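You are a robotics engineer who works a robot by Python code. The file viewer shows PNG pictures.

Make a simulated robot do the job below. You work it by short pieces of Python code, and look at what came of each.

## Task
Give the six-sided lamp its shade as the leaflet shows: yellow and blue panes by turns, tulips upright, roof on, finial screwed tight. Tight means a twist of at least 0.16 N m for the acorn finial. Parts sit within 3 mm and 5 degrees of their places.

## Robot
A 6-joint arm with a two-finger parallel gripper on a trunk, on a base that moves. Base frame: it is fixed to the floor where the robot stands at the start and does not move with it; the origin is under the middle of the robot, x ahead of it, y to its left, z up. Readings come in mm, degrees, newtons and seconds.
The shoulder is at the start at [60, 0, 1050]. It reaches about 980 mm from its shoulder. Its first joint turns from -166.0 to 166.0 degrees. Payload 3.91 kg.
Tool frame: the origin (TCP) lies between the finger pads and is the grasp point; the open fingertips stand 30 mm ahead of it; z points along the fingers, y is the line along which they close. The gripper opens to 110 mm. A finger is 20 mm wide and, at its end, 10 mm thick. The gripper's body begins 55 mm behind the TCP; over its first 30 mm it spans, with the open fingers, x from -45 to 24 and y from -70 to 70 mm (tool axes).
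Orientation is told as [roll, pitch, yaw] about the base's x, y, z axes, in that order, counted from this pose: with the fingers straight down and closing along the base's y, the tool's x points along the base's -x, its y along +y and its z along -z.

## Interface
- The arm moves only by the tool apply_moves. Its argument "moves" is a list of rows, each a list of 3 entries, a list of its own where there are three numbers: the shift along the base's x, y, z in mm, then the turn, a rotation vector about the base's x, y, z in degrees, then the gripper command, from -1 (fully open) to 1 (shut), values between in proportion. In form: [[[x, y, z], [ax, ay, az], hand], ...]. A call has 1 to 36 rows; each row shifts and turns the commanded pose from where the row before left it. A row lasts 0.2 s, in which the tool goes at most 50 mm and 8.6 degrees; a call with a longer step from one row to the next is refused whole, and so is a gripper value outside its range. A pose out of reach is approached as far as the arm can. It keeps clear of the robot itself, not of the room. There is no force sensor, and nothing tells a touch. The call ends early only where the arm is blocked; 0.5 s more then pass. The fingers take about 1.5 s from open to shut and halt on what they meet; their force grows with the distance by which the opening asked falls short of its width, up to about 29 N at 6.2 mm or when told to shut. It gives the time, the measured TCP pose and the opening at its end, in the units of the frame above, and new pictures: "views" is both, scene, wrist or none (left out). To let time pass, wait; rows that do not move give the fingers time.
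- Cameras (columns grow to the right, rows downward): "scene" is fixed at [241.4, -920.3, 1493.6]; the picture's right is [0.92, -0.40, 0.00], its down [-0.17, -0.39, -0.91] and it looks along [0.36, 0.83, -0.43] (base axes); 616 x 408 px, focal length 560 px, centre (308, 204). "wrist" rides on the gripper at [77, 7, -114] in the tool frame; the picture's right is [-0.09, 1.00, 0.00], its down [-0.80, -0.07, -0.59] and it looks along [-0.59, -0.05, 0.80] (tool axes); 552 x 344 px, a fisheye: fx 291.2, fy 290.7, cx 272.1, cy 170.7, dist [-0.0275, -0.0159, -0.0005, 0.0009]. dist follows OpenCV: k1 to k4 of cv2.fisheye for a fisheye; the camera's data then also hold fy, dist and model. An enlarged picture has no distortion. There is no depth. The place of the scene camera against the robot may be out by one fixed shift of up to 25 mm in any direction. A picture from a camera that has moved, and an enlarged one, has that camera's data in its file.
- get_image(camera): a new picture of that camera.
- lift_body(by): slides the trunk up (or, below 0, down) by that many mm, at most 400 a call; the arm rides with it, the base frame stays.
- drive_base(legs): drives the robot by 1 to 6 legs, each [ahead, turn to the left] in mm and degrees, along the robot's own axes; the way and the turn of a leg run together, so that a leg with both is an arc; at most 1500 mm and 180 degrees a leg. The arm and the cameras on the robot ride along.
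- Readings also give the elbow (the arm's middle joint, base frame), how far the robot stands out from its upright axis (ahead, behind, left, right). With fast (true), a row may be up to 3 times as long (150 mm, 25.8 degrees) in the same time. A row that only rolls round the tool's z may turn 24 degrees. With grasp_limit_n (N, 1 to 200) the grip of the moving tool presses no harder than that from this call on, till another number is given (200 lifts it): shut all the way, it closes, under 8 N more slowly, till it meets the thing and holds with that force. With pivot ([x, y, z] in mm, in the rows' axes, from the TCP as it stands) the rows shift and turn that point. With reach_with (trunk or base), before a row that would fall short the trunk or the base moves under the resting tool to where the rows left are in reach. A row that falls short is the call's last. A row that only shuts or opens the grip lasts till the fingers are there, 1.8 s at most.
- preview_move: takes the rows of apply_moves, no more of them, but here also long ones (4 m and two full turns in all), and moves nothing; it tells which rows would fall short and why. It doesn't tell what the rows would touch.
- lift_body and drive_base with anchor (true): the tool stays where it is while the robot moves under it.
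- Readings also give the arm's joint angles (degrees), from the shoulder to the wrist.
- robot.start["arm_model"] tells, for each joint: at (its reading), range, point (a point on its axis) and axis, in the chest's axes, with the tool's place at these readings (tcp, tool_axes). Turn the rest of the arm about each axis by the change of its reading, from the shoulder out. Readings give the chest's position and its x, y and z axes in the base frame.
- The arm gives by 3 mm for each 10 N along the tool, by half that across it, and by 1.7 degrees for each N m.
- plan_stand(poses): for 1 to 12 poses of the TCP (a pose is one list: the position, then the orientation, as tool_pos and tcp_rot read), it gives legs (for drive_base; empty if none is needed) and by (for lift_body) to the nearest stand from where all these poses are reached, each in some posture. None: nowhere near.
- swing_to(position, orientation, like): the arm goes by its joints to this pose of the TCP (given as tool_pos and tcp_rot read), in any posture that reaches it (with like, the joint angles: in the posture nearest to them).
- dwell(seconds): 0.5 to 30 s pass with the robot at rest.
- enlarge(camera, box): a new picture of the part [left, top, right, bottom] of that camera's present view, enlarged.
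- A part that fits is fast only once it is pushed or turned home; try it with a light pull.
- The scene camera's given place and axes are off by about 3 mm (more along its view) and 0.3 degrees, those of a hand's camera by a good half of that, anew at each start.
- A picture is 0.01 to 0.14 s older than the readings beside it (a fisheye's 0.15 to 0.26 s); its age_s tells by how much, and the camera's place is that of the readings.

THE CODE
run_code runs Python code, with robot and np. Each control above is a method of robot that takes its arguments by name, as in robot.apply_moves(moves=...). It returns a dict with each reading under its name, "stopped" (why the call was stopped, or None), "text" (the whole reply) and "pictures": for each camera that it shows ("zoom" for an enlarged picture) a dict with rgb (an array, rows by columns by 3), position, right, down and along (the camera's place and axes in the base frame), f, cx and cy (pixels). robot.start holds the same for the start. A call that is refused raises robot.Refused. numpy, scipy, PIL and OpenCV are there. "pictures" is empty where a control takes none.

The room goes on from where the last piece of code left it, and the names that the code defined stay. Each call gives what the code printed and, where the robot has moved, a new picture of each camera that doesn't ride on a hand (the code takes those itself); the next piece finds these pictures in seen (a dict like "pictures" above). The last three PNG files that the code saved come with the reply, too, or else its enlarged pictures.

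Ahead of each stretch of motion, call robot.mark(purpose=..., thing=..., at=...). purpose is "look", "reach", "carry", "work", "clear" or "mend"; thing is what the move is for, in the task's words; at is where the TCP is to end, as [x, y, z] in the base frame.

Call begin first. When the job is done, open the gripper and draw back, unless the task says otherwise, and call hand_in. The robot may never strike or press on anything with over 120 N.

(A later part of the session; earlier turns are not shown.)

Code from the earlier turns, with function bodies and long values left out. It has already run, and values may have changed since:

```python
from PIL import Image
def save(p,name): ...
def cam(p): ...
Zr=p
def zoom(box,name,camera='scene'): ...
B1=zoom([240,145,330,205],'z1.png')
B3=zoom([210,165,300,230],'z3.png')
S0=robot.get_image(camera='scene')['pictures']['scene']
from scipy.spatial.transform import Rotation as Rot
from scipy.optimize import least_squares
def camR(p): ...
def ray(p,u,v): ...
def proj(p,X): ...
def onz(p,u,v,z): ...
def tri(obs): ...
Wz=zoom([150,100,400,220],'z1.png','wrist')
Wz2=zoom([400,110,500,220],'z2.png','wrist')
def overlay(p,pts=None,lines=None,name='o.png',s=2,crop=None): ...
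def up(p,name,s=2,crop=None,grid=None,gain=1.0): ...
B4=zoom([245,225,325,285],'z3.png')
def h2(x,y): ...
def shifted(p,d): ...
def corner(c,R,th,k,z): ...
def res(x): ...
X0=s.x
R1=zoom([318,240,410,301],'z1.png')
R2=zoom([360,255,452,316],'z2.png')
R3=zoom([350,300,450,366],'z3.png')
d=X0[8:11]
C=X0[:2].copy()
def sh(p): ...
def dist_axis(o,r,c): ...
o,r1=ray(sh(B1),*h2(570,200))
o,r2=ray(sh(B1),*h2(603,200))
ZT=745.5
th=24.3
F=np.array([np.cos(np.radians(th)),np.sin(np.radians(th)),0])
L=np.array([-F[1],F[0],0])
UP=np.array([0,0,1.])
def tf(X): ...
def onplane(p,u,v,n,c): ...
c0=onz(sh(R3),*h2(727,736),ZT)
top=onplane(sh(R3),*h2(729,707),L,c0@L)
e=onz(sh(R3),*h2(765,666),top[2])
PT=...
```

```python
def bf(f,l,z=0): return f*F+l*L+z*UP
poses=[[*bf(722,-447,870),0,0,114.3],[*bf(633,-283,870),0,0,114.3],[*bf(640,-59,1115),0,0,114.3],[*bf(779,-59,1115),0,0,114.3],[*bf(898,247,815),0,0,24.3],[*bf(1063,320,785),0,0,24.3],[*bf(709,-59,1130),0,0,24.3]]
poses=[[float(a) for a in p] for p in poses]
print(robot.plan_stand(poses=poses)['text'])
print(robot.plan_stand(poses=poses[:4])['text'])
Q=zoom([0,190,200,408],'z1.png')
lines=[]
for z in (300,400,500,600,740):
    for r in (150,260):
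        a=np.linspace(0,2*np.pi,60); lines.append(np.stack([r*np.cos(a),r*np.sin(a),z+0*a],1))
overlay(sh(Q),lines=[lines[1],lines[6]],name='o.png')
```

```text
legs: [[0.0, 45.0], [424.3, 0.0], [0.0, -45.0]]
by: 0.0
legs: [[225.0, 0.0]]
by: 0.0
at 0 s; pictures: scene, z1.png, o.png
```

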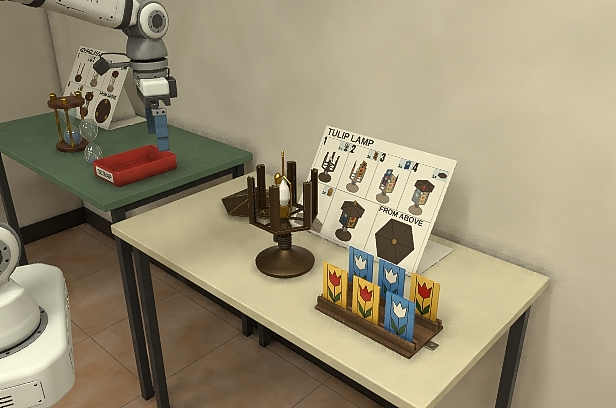

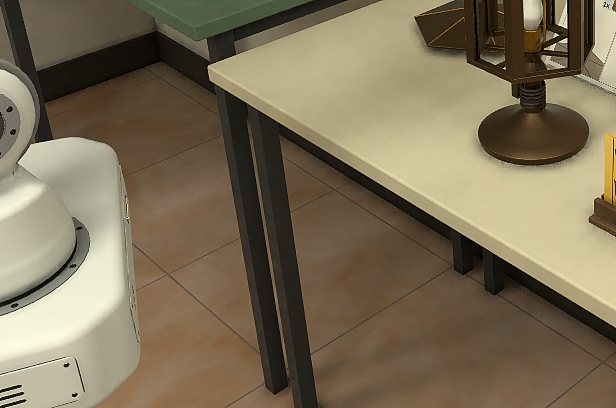

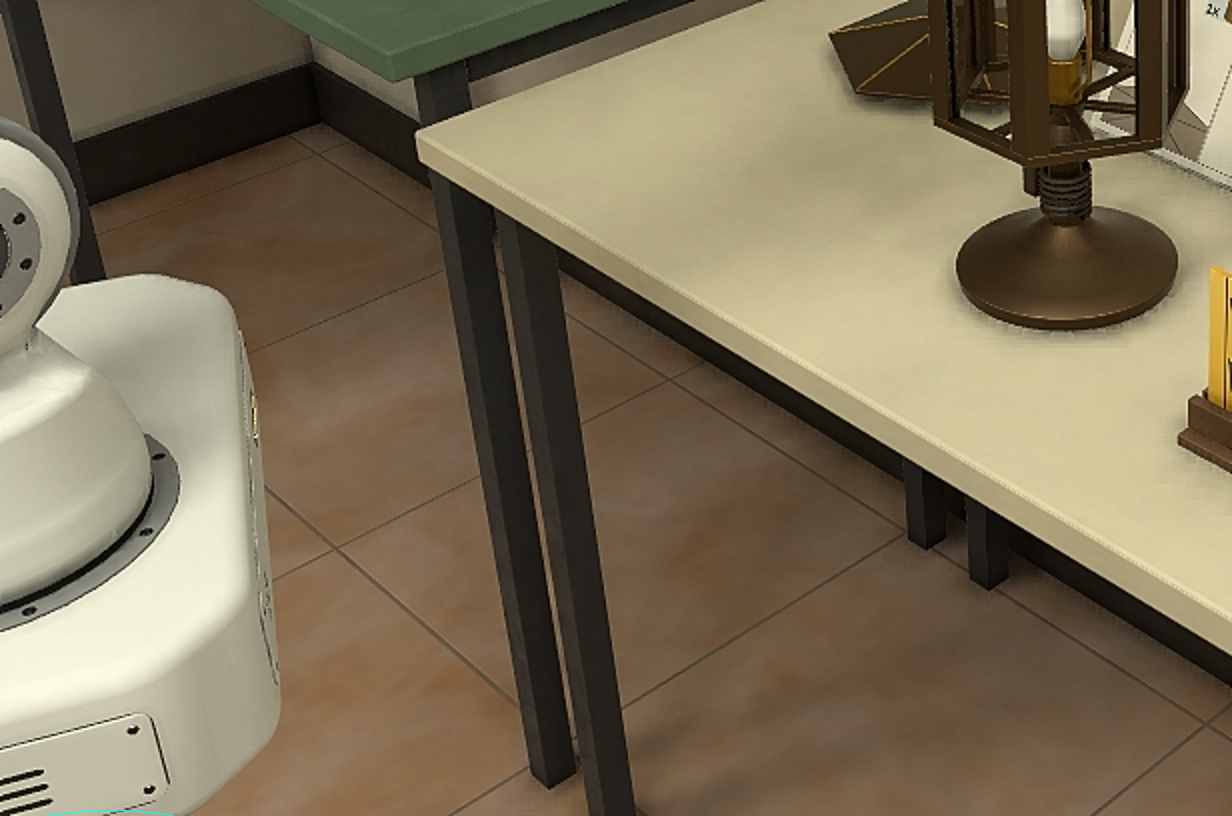

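```python
print(proj(sh(Q),[[60,0,1050],[60,0,890],[60,-50,1050]])*2)
for z in (860,880,900):
    print(z,[onz(sh(Q),*h2(*q),z) for q in [(178,490),(240,330),(255,580),(200,285),(150,275),(100,690)]])
for y in (-150,-120,-100): print(y,onplane(sh(Q),*h2(275,735),np.array([0,1.,0]),y))
print('legs',tf(onz(sh(Q),*h2(550,788),0)),tf(onz(sh(Q),*h2(987,589),0)),tf(onz(sh(Q),*h2(927,548),0)))
print('table corner',tf(onz(sh(Q),*h2(418,133),ZT)),tf(onz(sh(S0),550,278,ZT)),tf(onz(sh(S0),430,408,ZT)))
print('leaflet',tf(onz(sh(S0),417,275,ZT)),tf(onz(sh(S0),296,228,ZT)),tf(onplane(sh(S0),457,160,L,tf(onz(sh(S0),417,275,ZT))[1])),tf(onplane(sh(S0),327,125,F,985)))
```

```text
[[-120.21  217.75]
 [ -27.08  532.29]
 [-133.59  275.96]]
860 [array([138.66,  42.99, 860.  ]), array([171.25, 182.52, 860.  ]), array([169.66, -42.67, 860.  ]), array([152.43, 241.21, 860.  ]), array([126.74, 264.12, 860.  ]), array([106.76, -92.65, 860.  ])]
880 [array([141.93,  12.56, 880.  ]), array([173.47, 147.57, 880.  ]), array([171.93, -70.33, 880.  ]), array([155.26, 204.37, 880.  ]), array([130.4 , 226.53, 880.  ]), array([ 111.07, -118.69,  880.  ])]
900 [array([145.21, -17.88, 900.  ]), array([175.7 , 112.62, 900.  ]), array([174.21, -98.  , 900.  ]), array([158.09, 167.52, 900.  ]), array([134.07, 188.94, 900.  ]), array([ 115.37, -144.74,  900.  ])]
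-150 [ 172.92 -150.    859.89]
-120 [ 170.23 -120.    835.08]
-100 [ 168.44 -100.    818.54]
legs [580.1  518.26   0.  ] [1057.86  419.44    0.  ] [1061.13  518.37    0.  ]
table corner [523.5  447.86 745.5 ] [1085.06 -580.37  745.5 ] [ 530.81 -584.27  745.5 ]
leaflet [ 882.21 -336.72  745.5 ] [863.98  48.48 745.5 ] [1019.31 -336.72 1003.81] [ 985.     42.13 1019.79]
at 0 s; pictures: none, as the robot has not moved
```

```python
def arc(x,y,h,d,a):
    a=np.radians(a); h0=np.radians(h); ch=d*np.sinc(a/2/np.pi)
    return x+ch*np.cos(h0+a/2),y+ch*np.sin(h0+a/2),h+np.degrees(a)
goal=bf(318,45)
def rs(v):
    x,y,h=arc(-0.9,1.2,0.1,100,v[0]); x,y,h=arc(x,y,h,v[1],24.3-h); return [x-goal[0],y-goal[1]]
v=least_squares(rs,[40,220]).x; legs=[[100.,float(v[0])],[float(v[1]),float(24.2-v[0])]]; print(legs)
print('camera body',onplane(sh(S0),92.5,65,np.array([0,1.,0]),190))
robot.mark(purpose='reach',thing='first yellow pane',at=[float(a) for a in bf(633.5,-283,869)])
r=robot.drive_base(legs=legs); print(r['text'])
ST=r
W1=robot.get_image(camera='wrist')['pictures']['wrist']; up(W1,'w.png',2)
```

```text
[[100.0, 47.04837197638299], [227.09030720157222, -22.84837197638299]]
camera body [ 290.86  190.   1275.86]
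time_s: 4.6
tool_pos: [553.5, 514.2, 1148.7]
tcp_rot: [0.0, -0.1, 23.2]
gripper_width: 109.8
joint angles: [-30.4, -1.5, 0.0, 112.5, 0.0, 69.0, 30.4]
elbow: [337.6, 226.6, 1452.2]
trunk travel left (down, up): [-475.0, 135.0]
robot x, y, heading: [274.9, 181.5, 23.4]
stands out: [446.0, 260.0, 265.0, 263.0]
chest position: [269.1, 179.4, 1049.7]
chest axes: [[0.9188, 0.3947, -0.0002], [-0.3947, 0.9188, 0.0], [0.0001, 0.0001, 1.0]]
at 5 s; pictures: scene, w.png
```

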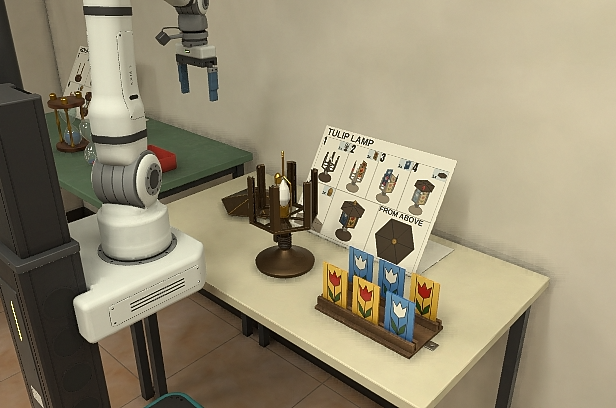

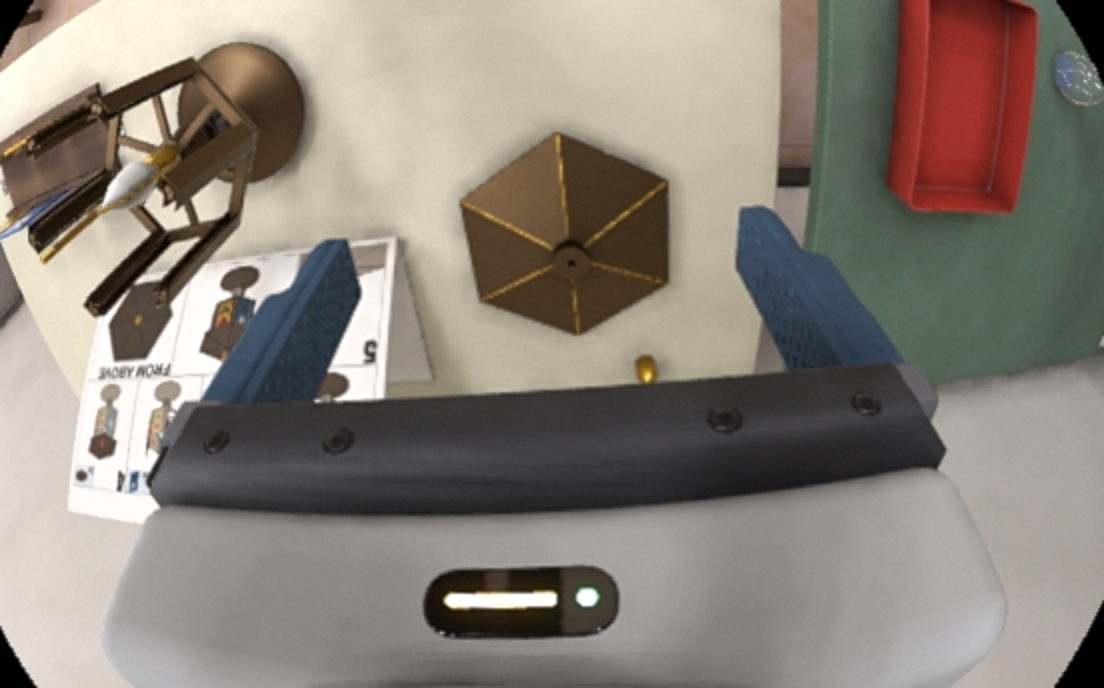

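```python
W1a=zoom([225,60,340,175],'z1.png','wrist'); up(W1a,'z1.png',2,gain=1.3)
W1b=zoom([5,15,160,170],'z2.png','wrist'); up(W1b,'z2.png',2,gain=1.3)
W1c=zoom([295,155,350,210],'z3.png','wrist'); up(W1c,'z3.png',2)
for p in (W1a,W1b,W1c): print({k:(np.round(v,4).tolist() if k!='model' else v) for k,v in cam(p).items()})
```

```text
{'position': [479.6, 489.1, 1262.8], 'right': [-0.3119, 0.9501, 0.0001], 'down': [0.7642, 0.2508, 0.5942], 'along': [0.5646, 0.1854, -0.8043], 'f': 1295.5, 'cx': 224.4, 'cy': 532.5, 'age_s': 0.217}
{'position': [479.6, 489.1, 1262.8], 'right': [-0.3119, 0.9501, 0.0001], 'down': [0.7642, 0.2508, 0.5942], 'along': [0.5646, 0.1854, -0.8043], 'f': 257.7, 'cx': 552.4, 'cy': 552.4, 'age_s': 0.217}
{'position': [479.6, 489.1, 1262.8], 'right': [-0.3119, 0.9501, 0.0001], 'down': [0.7642, 0.2508, 0.5942], 'along': [0.5646, 0.1854, -0.8043], 'f': 2059.2, 'cx': -90.0, 'cy': 188.9, 'age_s': 0.217}
at 5 s; pictures: z1.png, z2.png, z3.png
```

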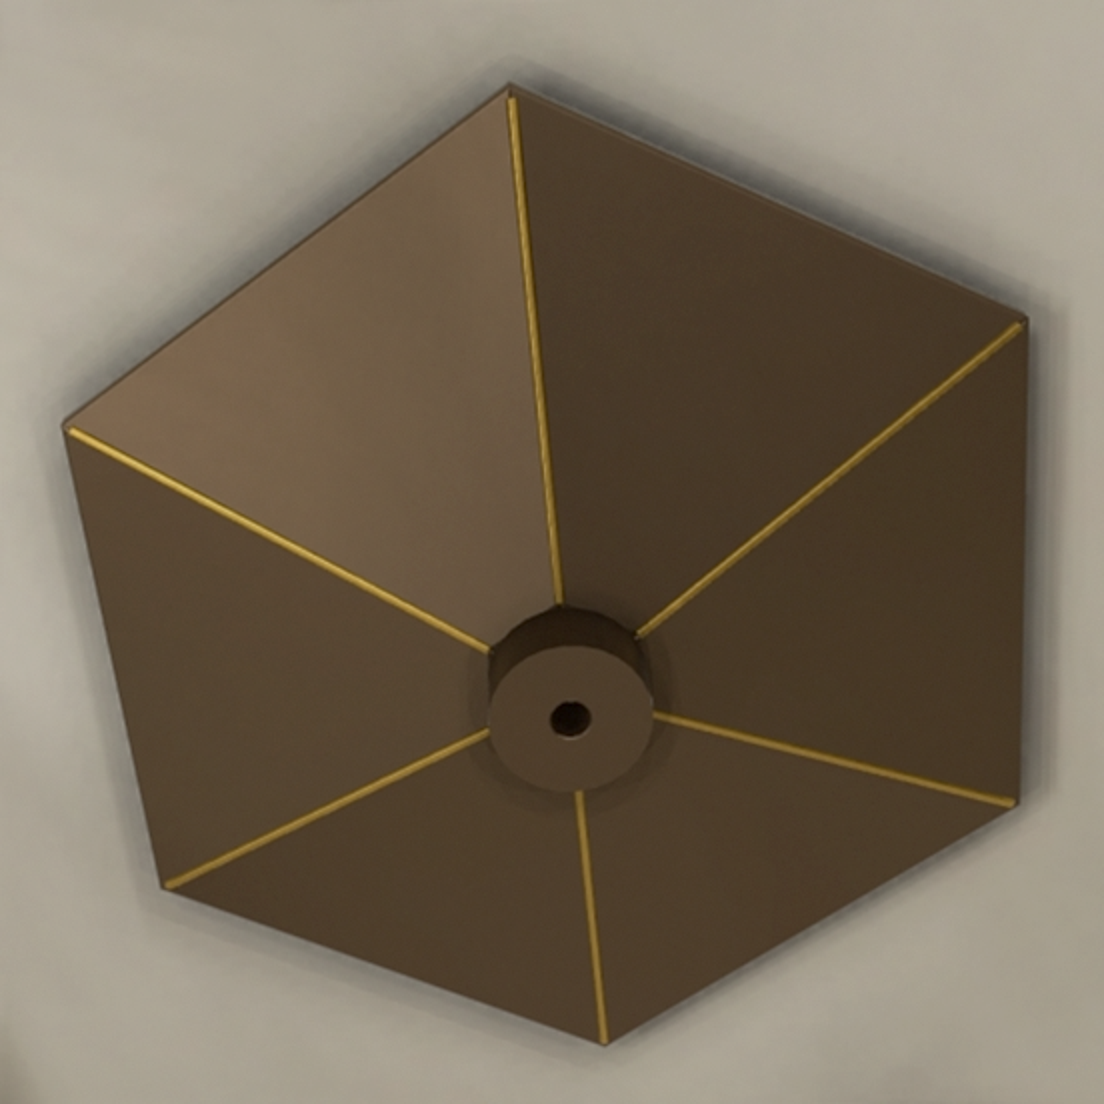

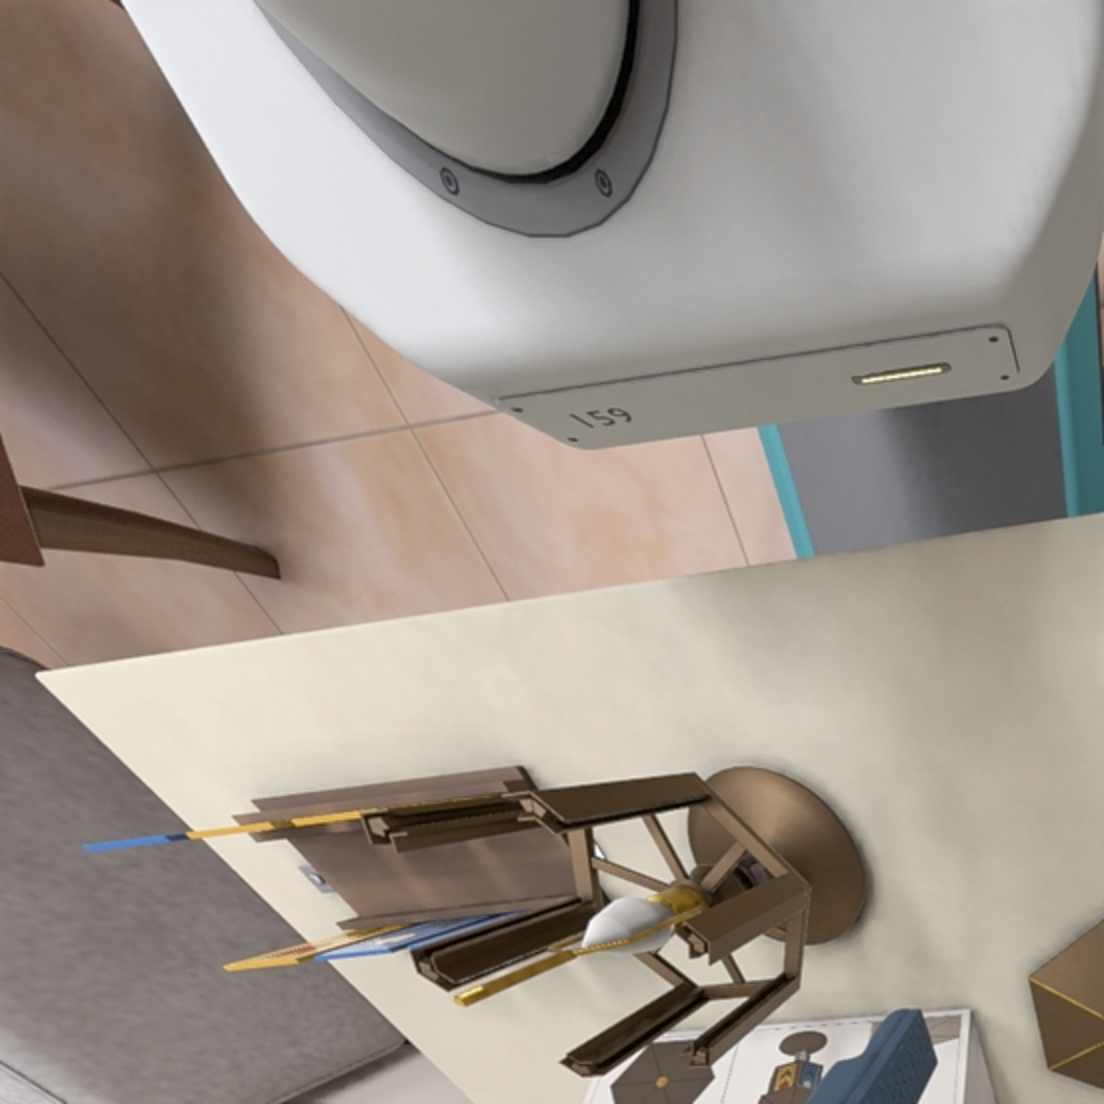

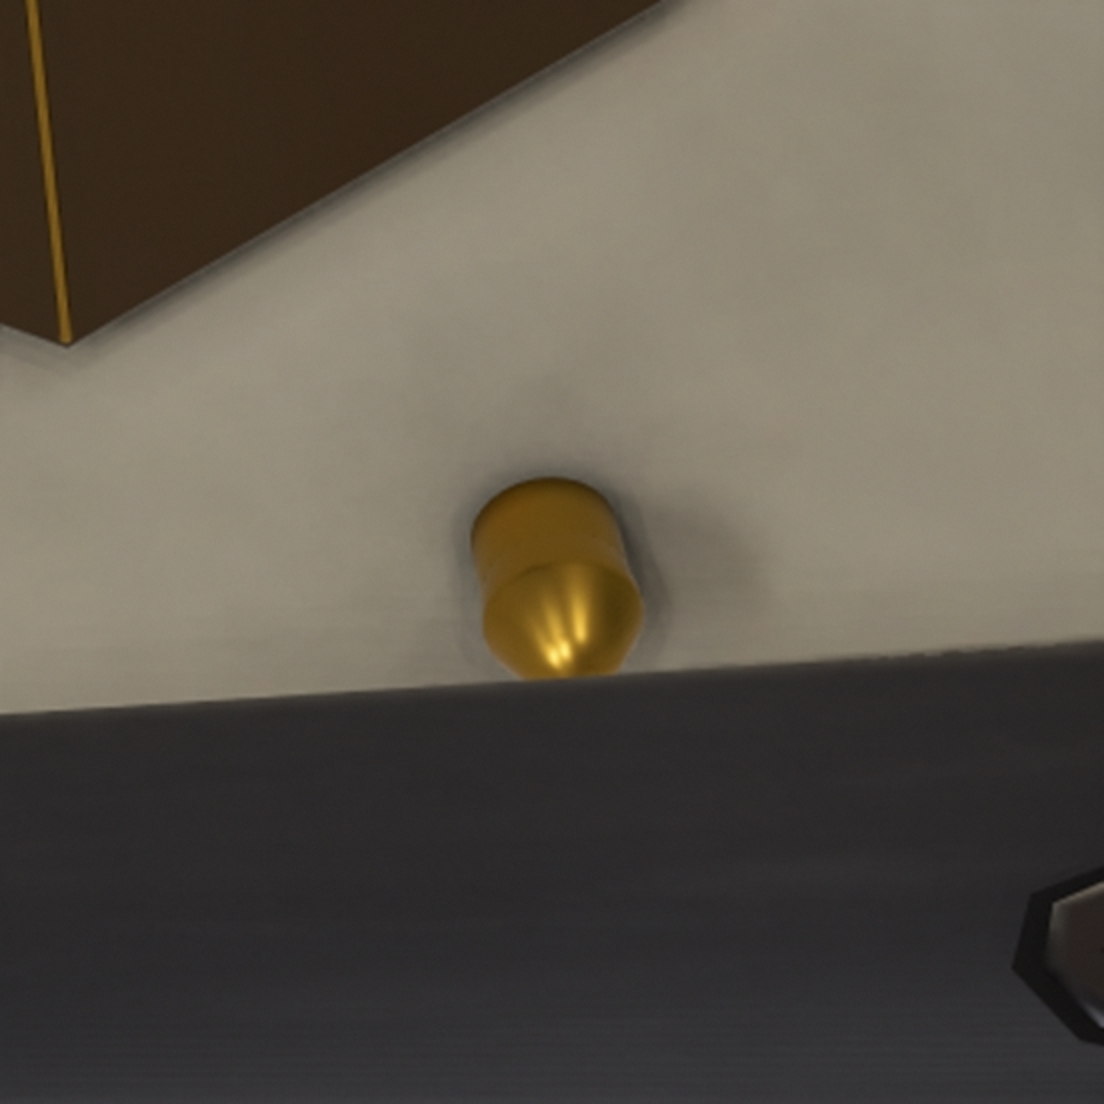

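```python
Z4=zoom([155,45,245,105],'z1.png'); T4=np.array(ST['tool_pos'])
def Rtool(rot):
    return Rot.from_euler('xyz',rot,degrees=True).as_matrix()@np.diag([-1.,1,-1])
R4=Rtool(ST['tcp_rot'])
pts=[T4+R4@[a,b,30] for a in(-10,10) for b in(-65,-55,55,65)]
overlay(sh(Z4),pts,name='z1.png')
print(tf(T4))
```

```text
[ 716.06  240.87 1148.7 ]
at 5 s; pictures: z1.png
```

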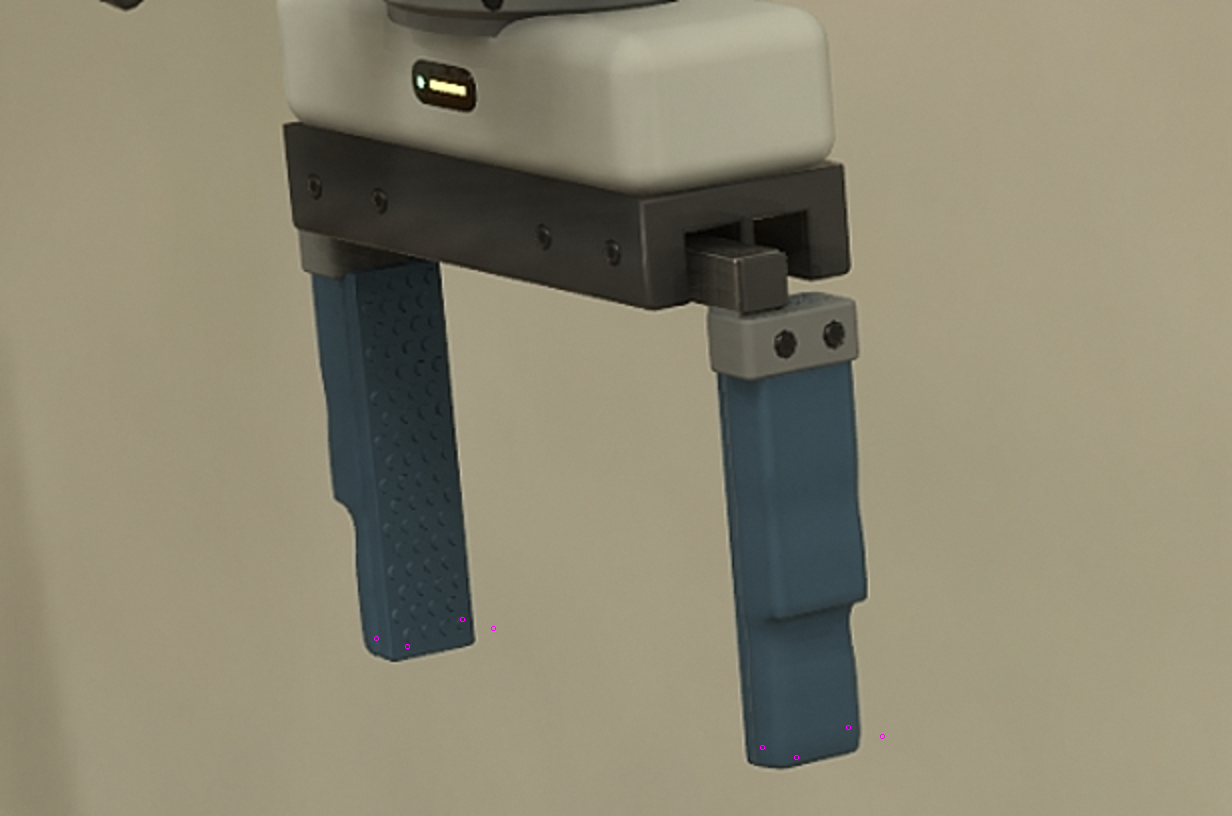

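```python
from scipy.interpolate import PchipInterpolator
CUR={'r':ST,'g':-1.0}
def gcmd(w): return float(np.clip(1-w/55.,-1,1))
def pose(): r=CUR['r']; return np.array(r['tool_pos']),np.array(r['tcp_rot'])
def rows_for(wps,rot=None,g=None,v=42.,w=7.8,gspan=(0,1),rspan=(0,1),ease=True,nmin=2,corner=25.):
    """wps: list of positions; rot: final rpy; smooth path, rounded corners"""
    p0,r0=pose(); P=[p0]+[np.array(q,float) for q in wps]
    # dense polyline with rounded corners
    D=[P[0]]
    for i in range(1,len(P)-1):
        a=P[i]-P[i-1]; b=P[i+1]-P[i]; la,lb=np.linalg.norm(a),np.linalg.norm(b)
        c=corner[i-1] if hasattr(corner,'__len__') else corner
        ra=min(c,la/2); rb=min(c,lb/2); A=P[i]-a/la*ra; B=P[i]+b/lb*rb
        for t in np.linspace(0,1,12): D.append((1-t)**2*A+2*t*(1-t)*P[i]+t*t*B)
    D.append(P[-1]); D=np.array(D); s=np.r_[0,np.cumsum(np.linalg.norm(np.diff(D,axis=0),axis=1))]+np.arange(len(D))*1e-9
    rv=np.zeros(3) if rot is None else (Rot.from_euler('xyz',rot,degrees=True)*Rot.from_euler('xyz',r0,degrees=True).inv()).as_rotvec(degrees=True)
    g0=CUR['g']; g1=g0 if g is None else g
    for n in range(nmin,200):
        t=np.arange(n+1)/n
        if ease:
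            tt=(np.arange(n)+.5); k=min(3.,n/2.); sp=np.minimum(1,np.minimum(tt,n-tt)/k+0.1); u=np.r_[0,np.cumsum(sp)]/sp.sum()
        else: u=t
        Q=np.stack([np.interp(u*s[-1],s,D[:,j]) for j in range(3)],1)
        ur=np.clip((u-rspan[0])/(rspan[1]-rspan[0]),0,1); ug=np.clip((u-gspan[0])/(gspan[1]-gspan[0]),0,1)
        if np.linalg.norm(np.diff(Q,axis=0),axis=1).max()<=v and np.diff(ur).max()*np.linalg.norm(rv)<=w: break
    return [[[float(a) for a in Q[i+1]-Q[i]],[float(a) for a in rv*(ur[i+1]-ur[i])],float(g0+(g1-g0)*ug[i+1])] for i in range(n)]
def do(rows,quiet=False,**kw):
    for i in range(0,len(rows),36):
        r=robot.apply_moves(moves=rows[i:i+36],**kw); CUR['r']=r; CUR['g']=rows[i:i+36][-1][2]
        if r['stopped']: print('STOPPED',r['stopped']); print(r['text']); break
    if not quiet: print('t',r['time_s'],'tf',tf(r['tool_pos']),'rot',r['tcp_rot'],'w',r['gripper_width'],'j',r['joint angles'],'chest',r['chest position'],'n',len(rows))
    return r
def fl(X): return [float(a) for a in X]
YR=th-90
rows=rows_for([bf(690,-28,1125)],rot=[0,0,YR]); print(robot.preview_move(moves=rows)['text'])
robot.mark(purpose='reach',thing='first yellow pane',at=fl(bf(633.5,-283,869)))
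r=do(rows,views='wrist'); W2=r['pictures']['wrist']; up(W2,'w.png',2); P2=pose(); print(r['text'])
```

```text
every row is in reach
t 7.9 tf [ 690.    -30.44 1123.  ] rot [0.0, 0.4, -66.0] w 109.8 j [13.9, -9.8, 0.0, 124.7, 0.4, 65.1, 75.1] chest [269.2, 179.4, 1049.7] n 14
time_s: 7.9
tool_pos: [641.4, 256.2, 1123.0]
tcp_rot: [0.0, 0.4, -66.0]
gripper_width: 109.8
joint angles: [13.9, -9.8, 0.0, 124.7, 0.4, 65.1, 75.1]
elbow: [297.0, 197.3, 1450.0]
joints allow a turn about the tool's z of: [90.0, -240.0]
trunk travel left (down, up): [-475.0, 135.0]
robot x, y, heading: [274.9, 181.5, 23.5]
stands out: [442.0, 260.0, 263.0, 263.0]
chest position: [269.2, 179.4, 1049.7]
chest axes: [[0.9188, 0.3948, -0.0002], [-0.3948, 0.9188, 0.0001], [0.0002, 0.0, 1.0]]
at 8 s; pictures: scene, w.png
```

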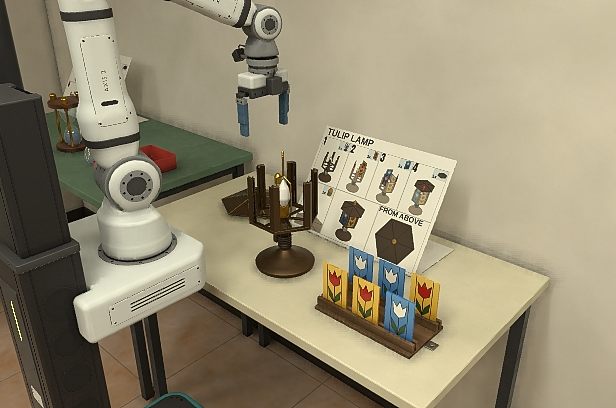

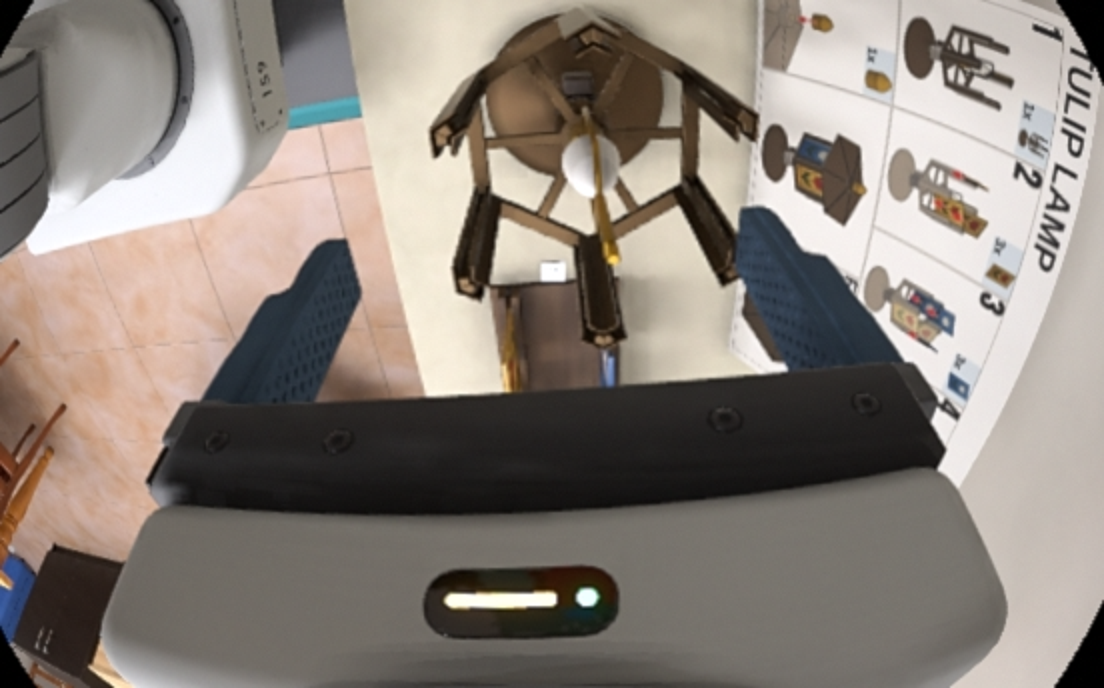

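```python
r=robot.enlarge(camera='wrist',box=[205,0,385,180]); print(r['text']); print(r.keys())
W2a=r['pictures']['zoom']; up(W2a,'z1.png',2,gain=1.6)
W2b=zoom([205,45,255,95],'z2.png','wrist'); up(W2b,'z2.png',2,gain=1.8)
W2c=zoom([270,5,320,55],'z3.png','wrist'); up(W2c,'z3.png',2,gain=1.8)
for p in (W2,W2a,W2b,W2c): print({k:(np.round(v,4).tolist() if k!='model' else v) for k,v in cam(p).items()})
```

```text
2.49 times; it has an f, cx and cy of its own
dict_keys(['stopped', 'text', '2.49 times; it has an f, cx and cy of its own', 'pictures'])
{'position': [615.3, 328.6, 1238.1], 'right': [0.945, 0.3272, -0.0012], 'down': [0.2651, -0.7637, 0.5886], 'along': [0.1918, -0.5565, -0.8084], 'f': 291.2, 'cx': 272.1, 'cy': 170.7, 'fy': 290.7, 'dist': [-0.0275, -0.0159, -0.0005, 0.0009], 'model': 'fisheye', 'age_s': 0.222}
{'position': [615.3, 328.6, 1238.1], 'right': [0.945, 0.3272, -0.0012], 'down': [0.2651, -0.7637, 0.5886], 'along': [0.1918, -0.5565, -0.8084], 'f': 725.1, 'cx': 200.3, 'cy': 527.1, 'age_s': 0.222}
{'position': [615.3, 328.6, 1238.1], 'right': [0.945, 0.3272, -0.0012], 'down': [0.2651, -0.7637, 0.5886], 'along': [0.1918, -0.5565, -0.8084], 'f': 2059.2, 'cx': 598.4, 'cy': 1040.0, 'age_s': 0.222}
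{'position': [615.3, 328.6, 1238.1], 'right': [0.945, 0.3272, -0.0012], 'down': [0.2651, -0.7637, 0.5886], 'along': [0.1918, -0.5565, -0.8084], 'f': 2059.2, 'cx': 89.1, 'cy': 1388.4, 'age_s': 0.222}
at 8 s; pictures: z1.png, z2.png, z3.png
```

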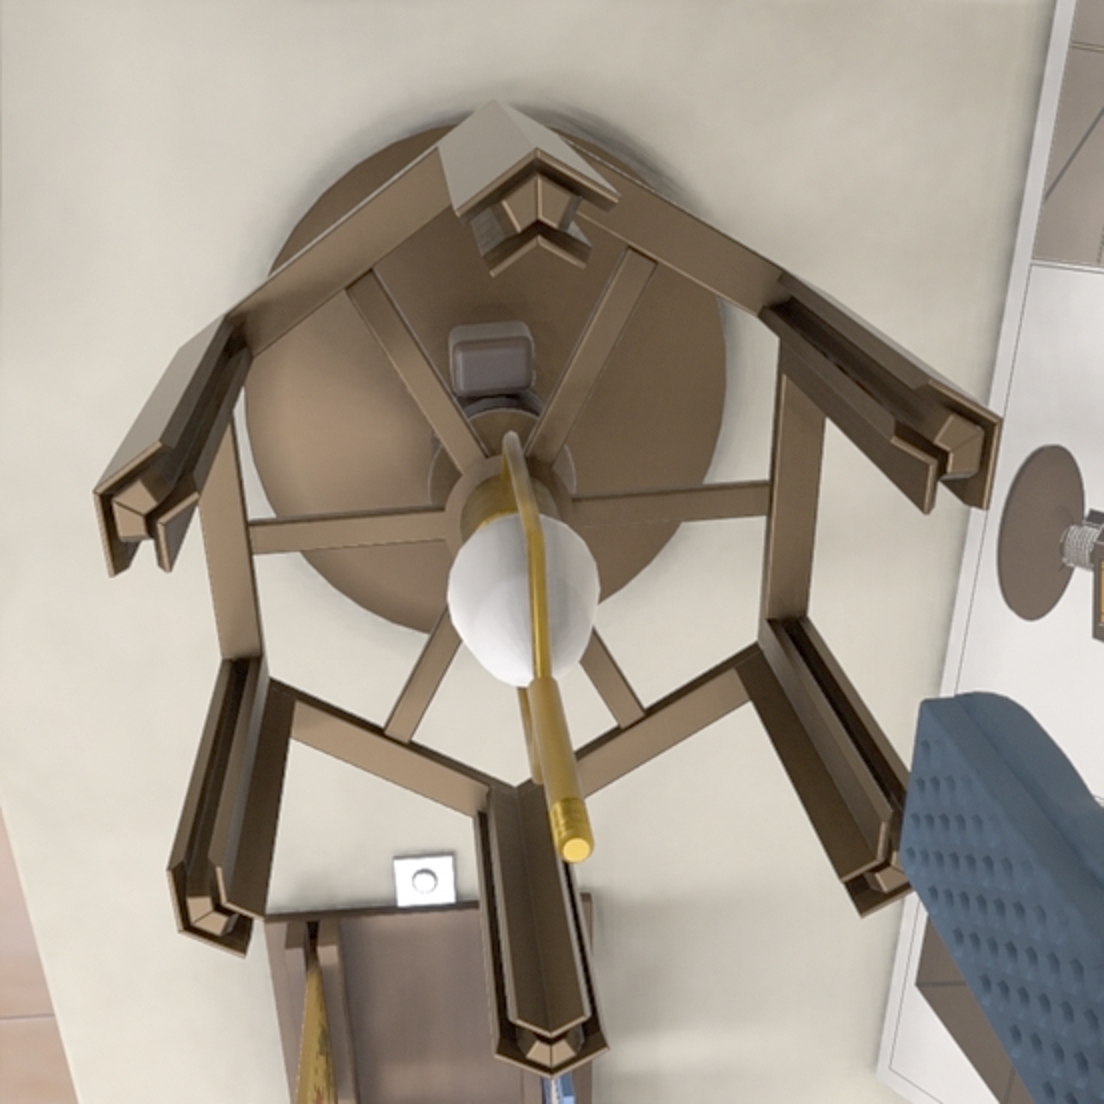

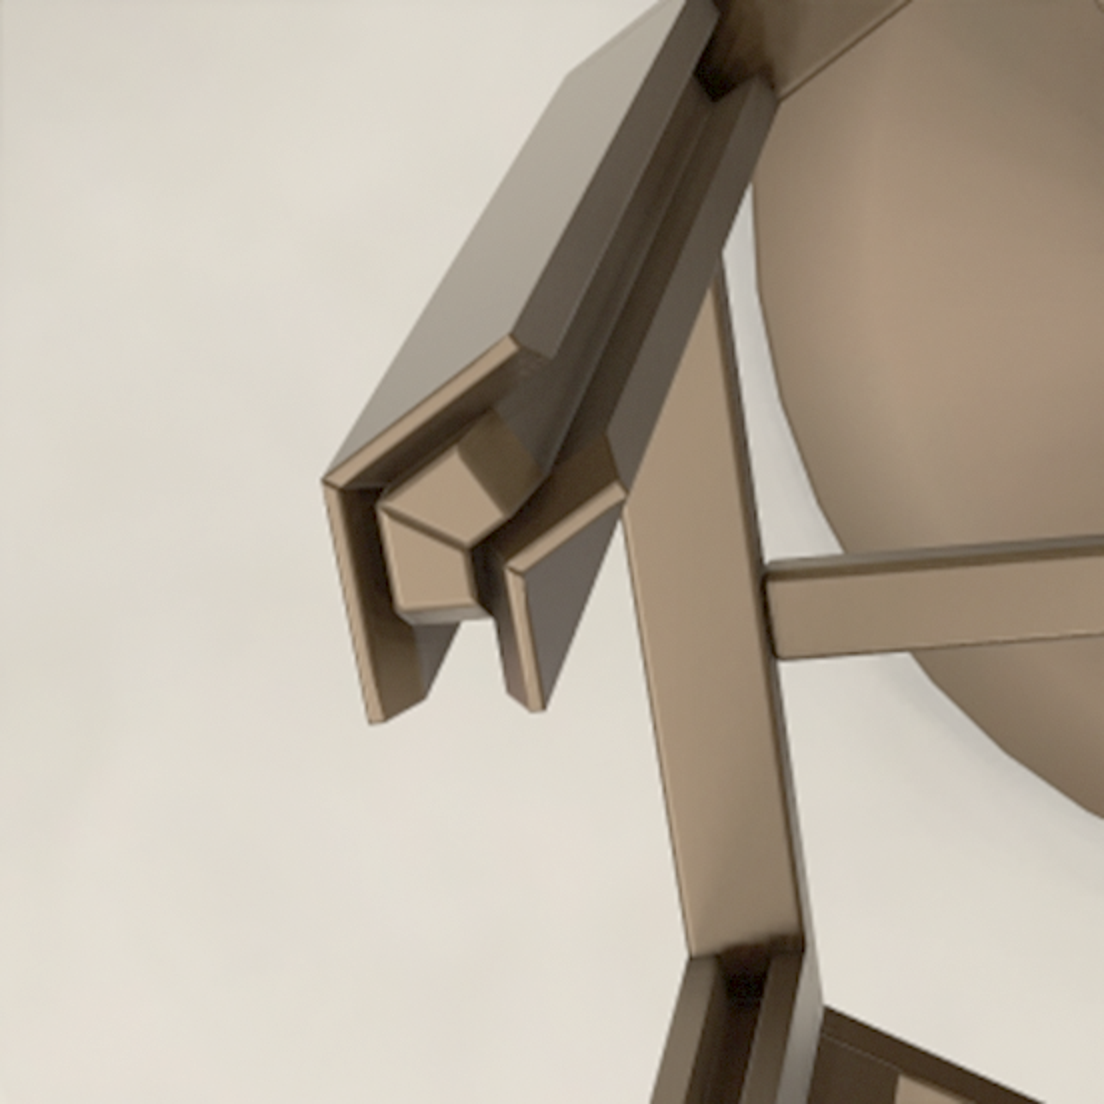

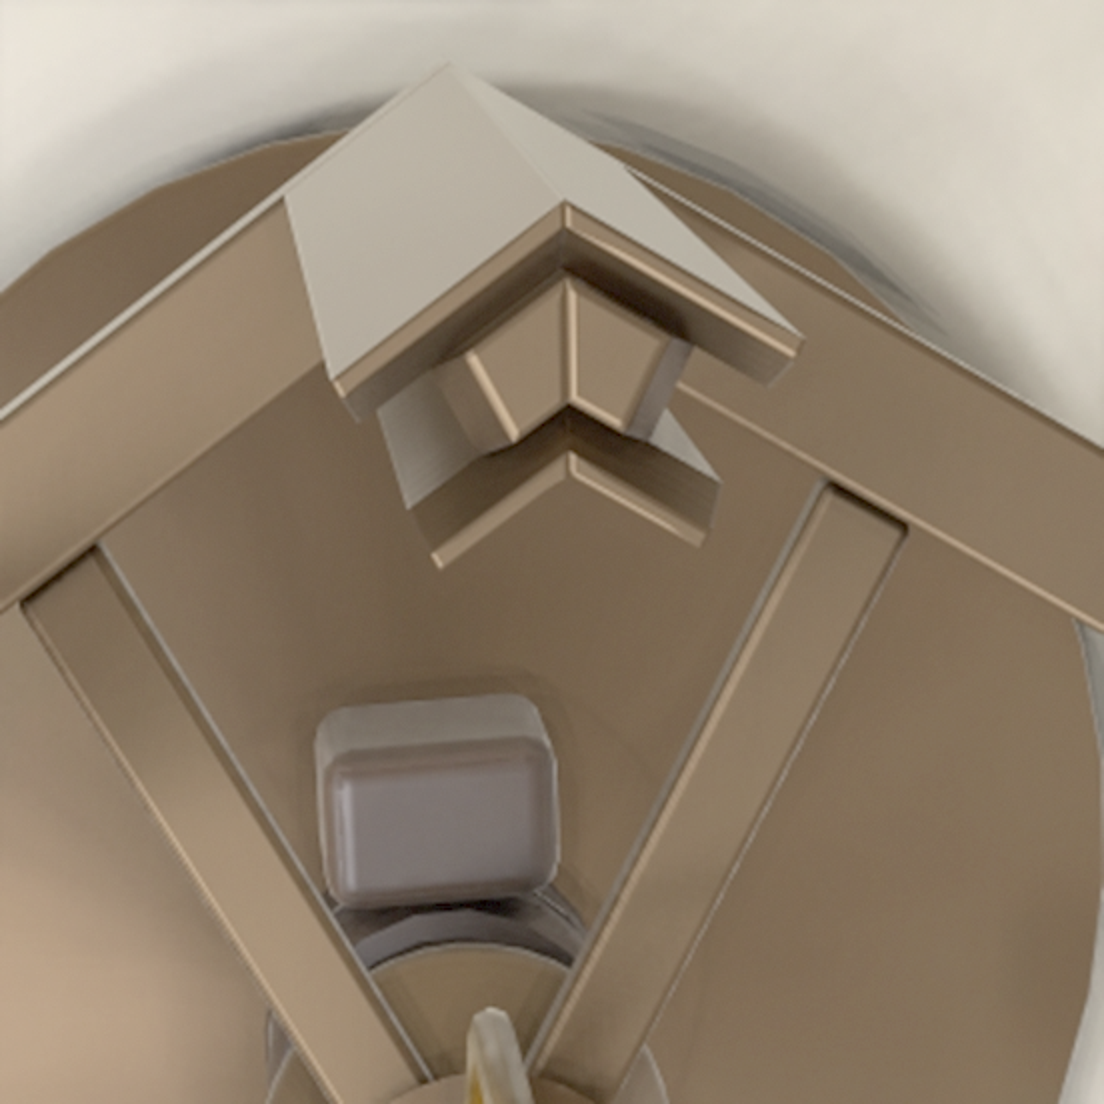

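```python
Lf=zoom([375,0,460,85],'z1.png','wrist'); Image.fromarray(Lf['rgb']).rotate(90).resize((1104,1104),Image.BICUBIC).save('z1.png')
Lf2=zoom([425,0,525,130],'z2.png','wrist'); Image.fromarray(Lf2['rgb']).rotate(90).resize((1104,1104),Image.BICUBIC).save('z2.png')
Lf3=zoom([375,50,445,120],'z3.png','wrist'); Image.fromarray(Lf3['rgb']).rotate(90).resize((1104,1104),Image.BICUBIC).save('z3.png')
```

```text
at 8 s; pictures: z1.png, z2.png, z3.png
```

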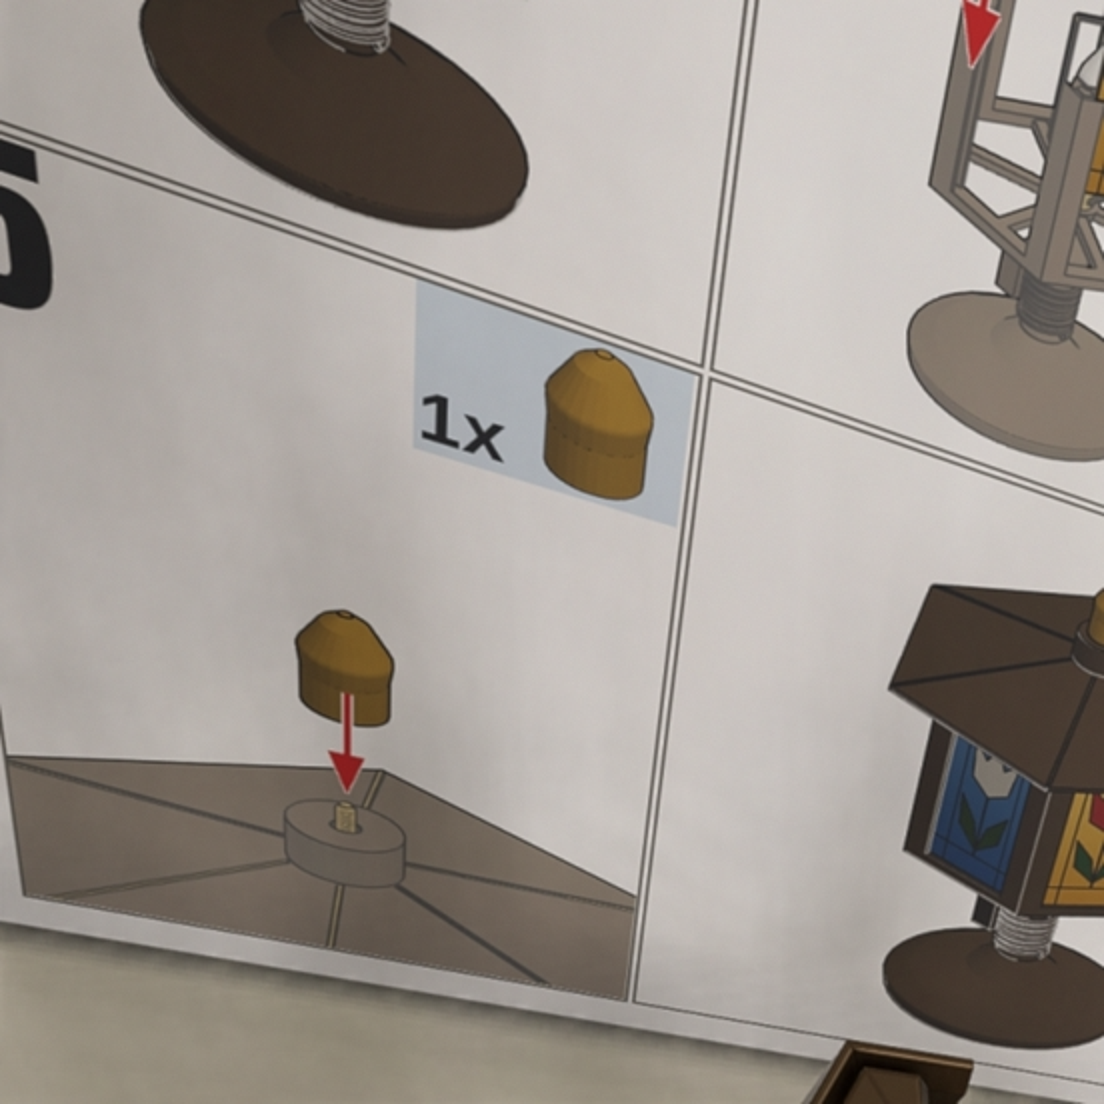

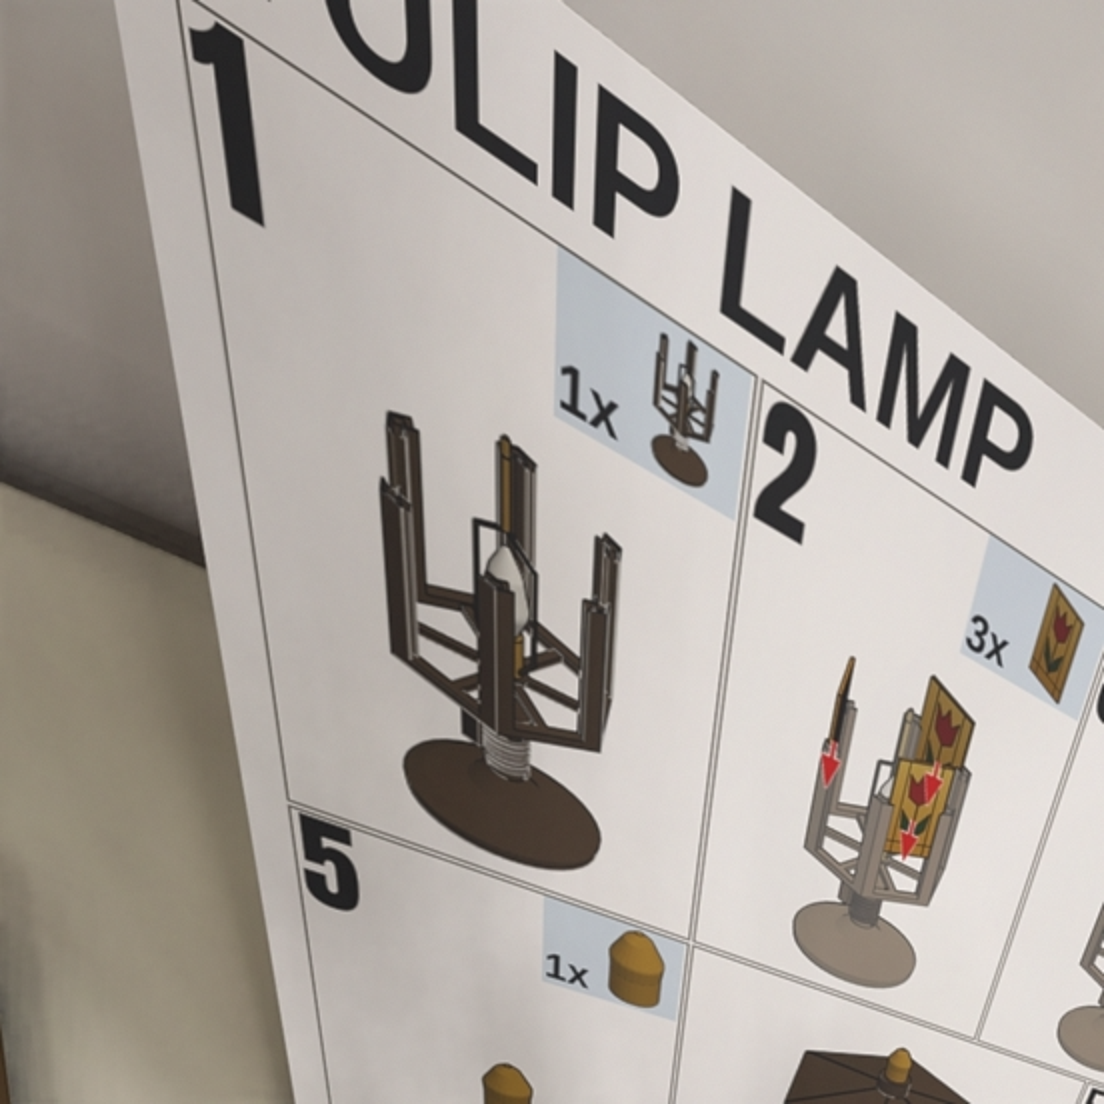

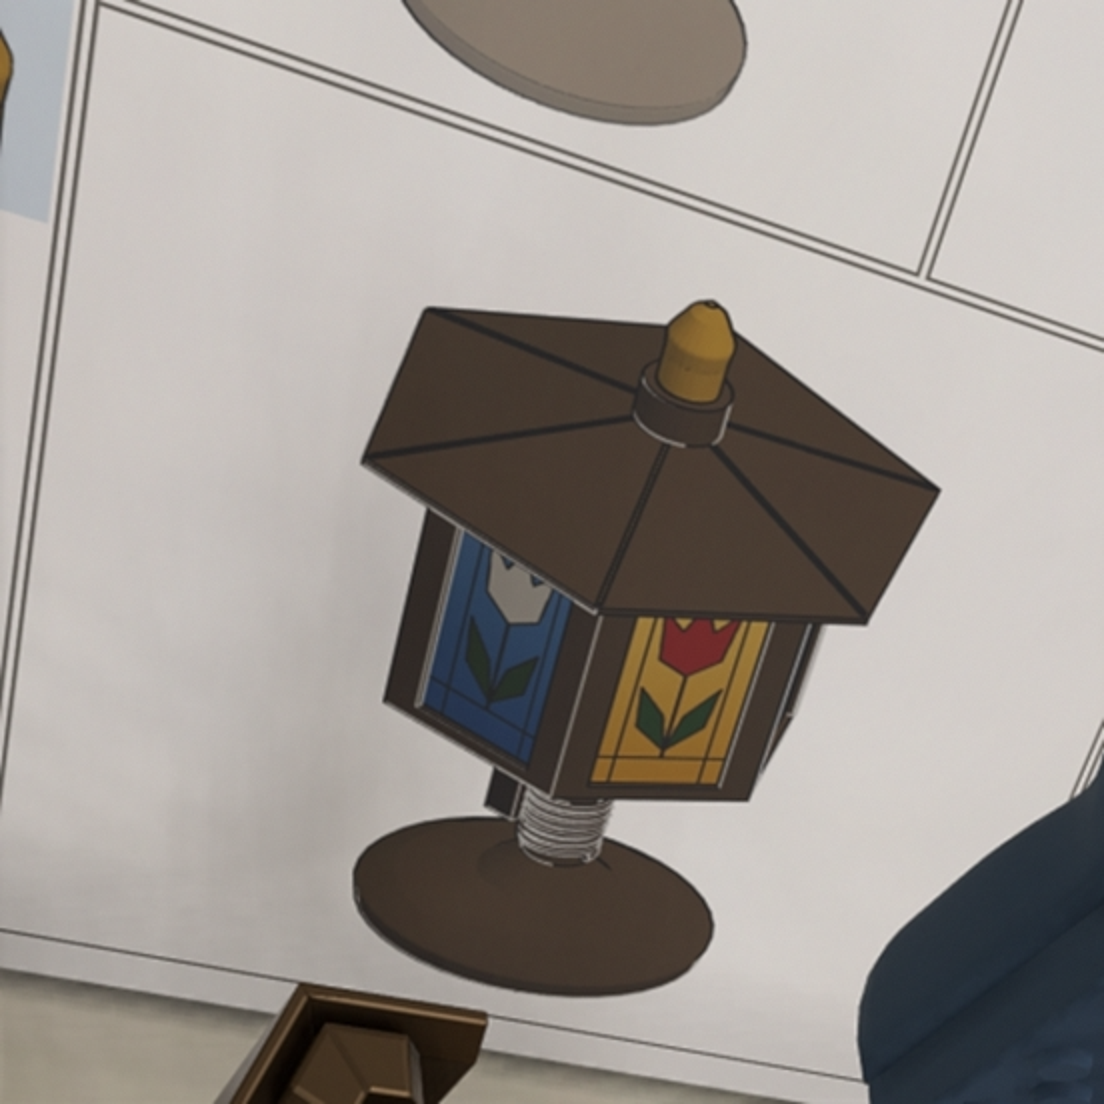

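```python
W2d=zoom([335,35,385,85],'z1.png','wrist'); up(W2d,'z1.png',2,gain=1.8)
W2e=zoom([215,105,265,155],'z2.png','wrist'); up(W2e,'z2.png',2,gain=1.8)
W2f=zoom([275,120,330,180],'z3.png','wrist'); up(W2f,'z3.png',2,gain=1.8)
Z5=zoom([215,80,305,140],'z5.png')
```

```text
at 8 s; pictures: z2.png, z3.png, z5.png
```

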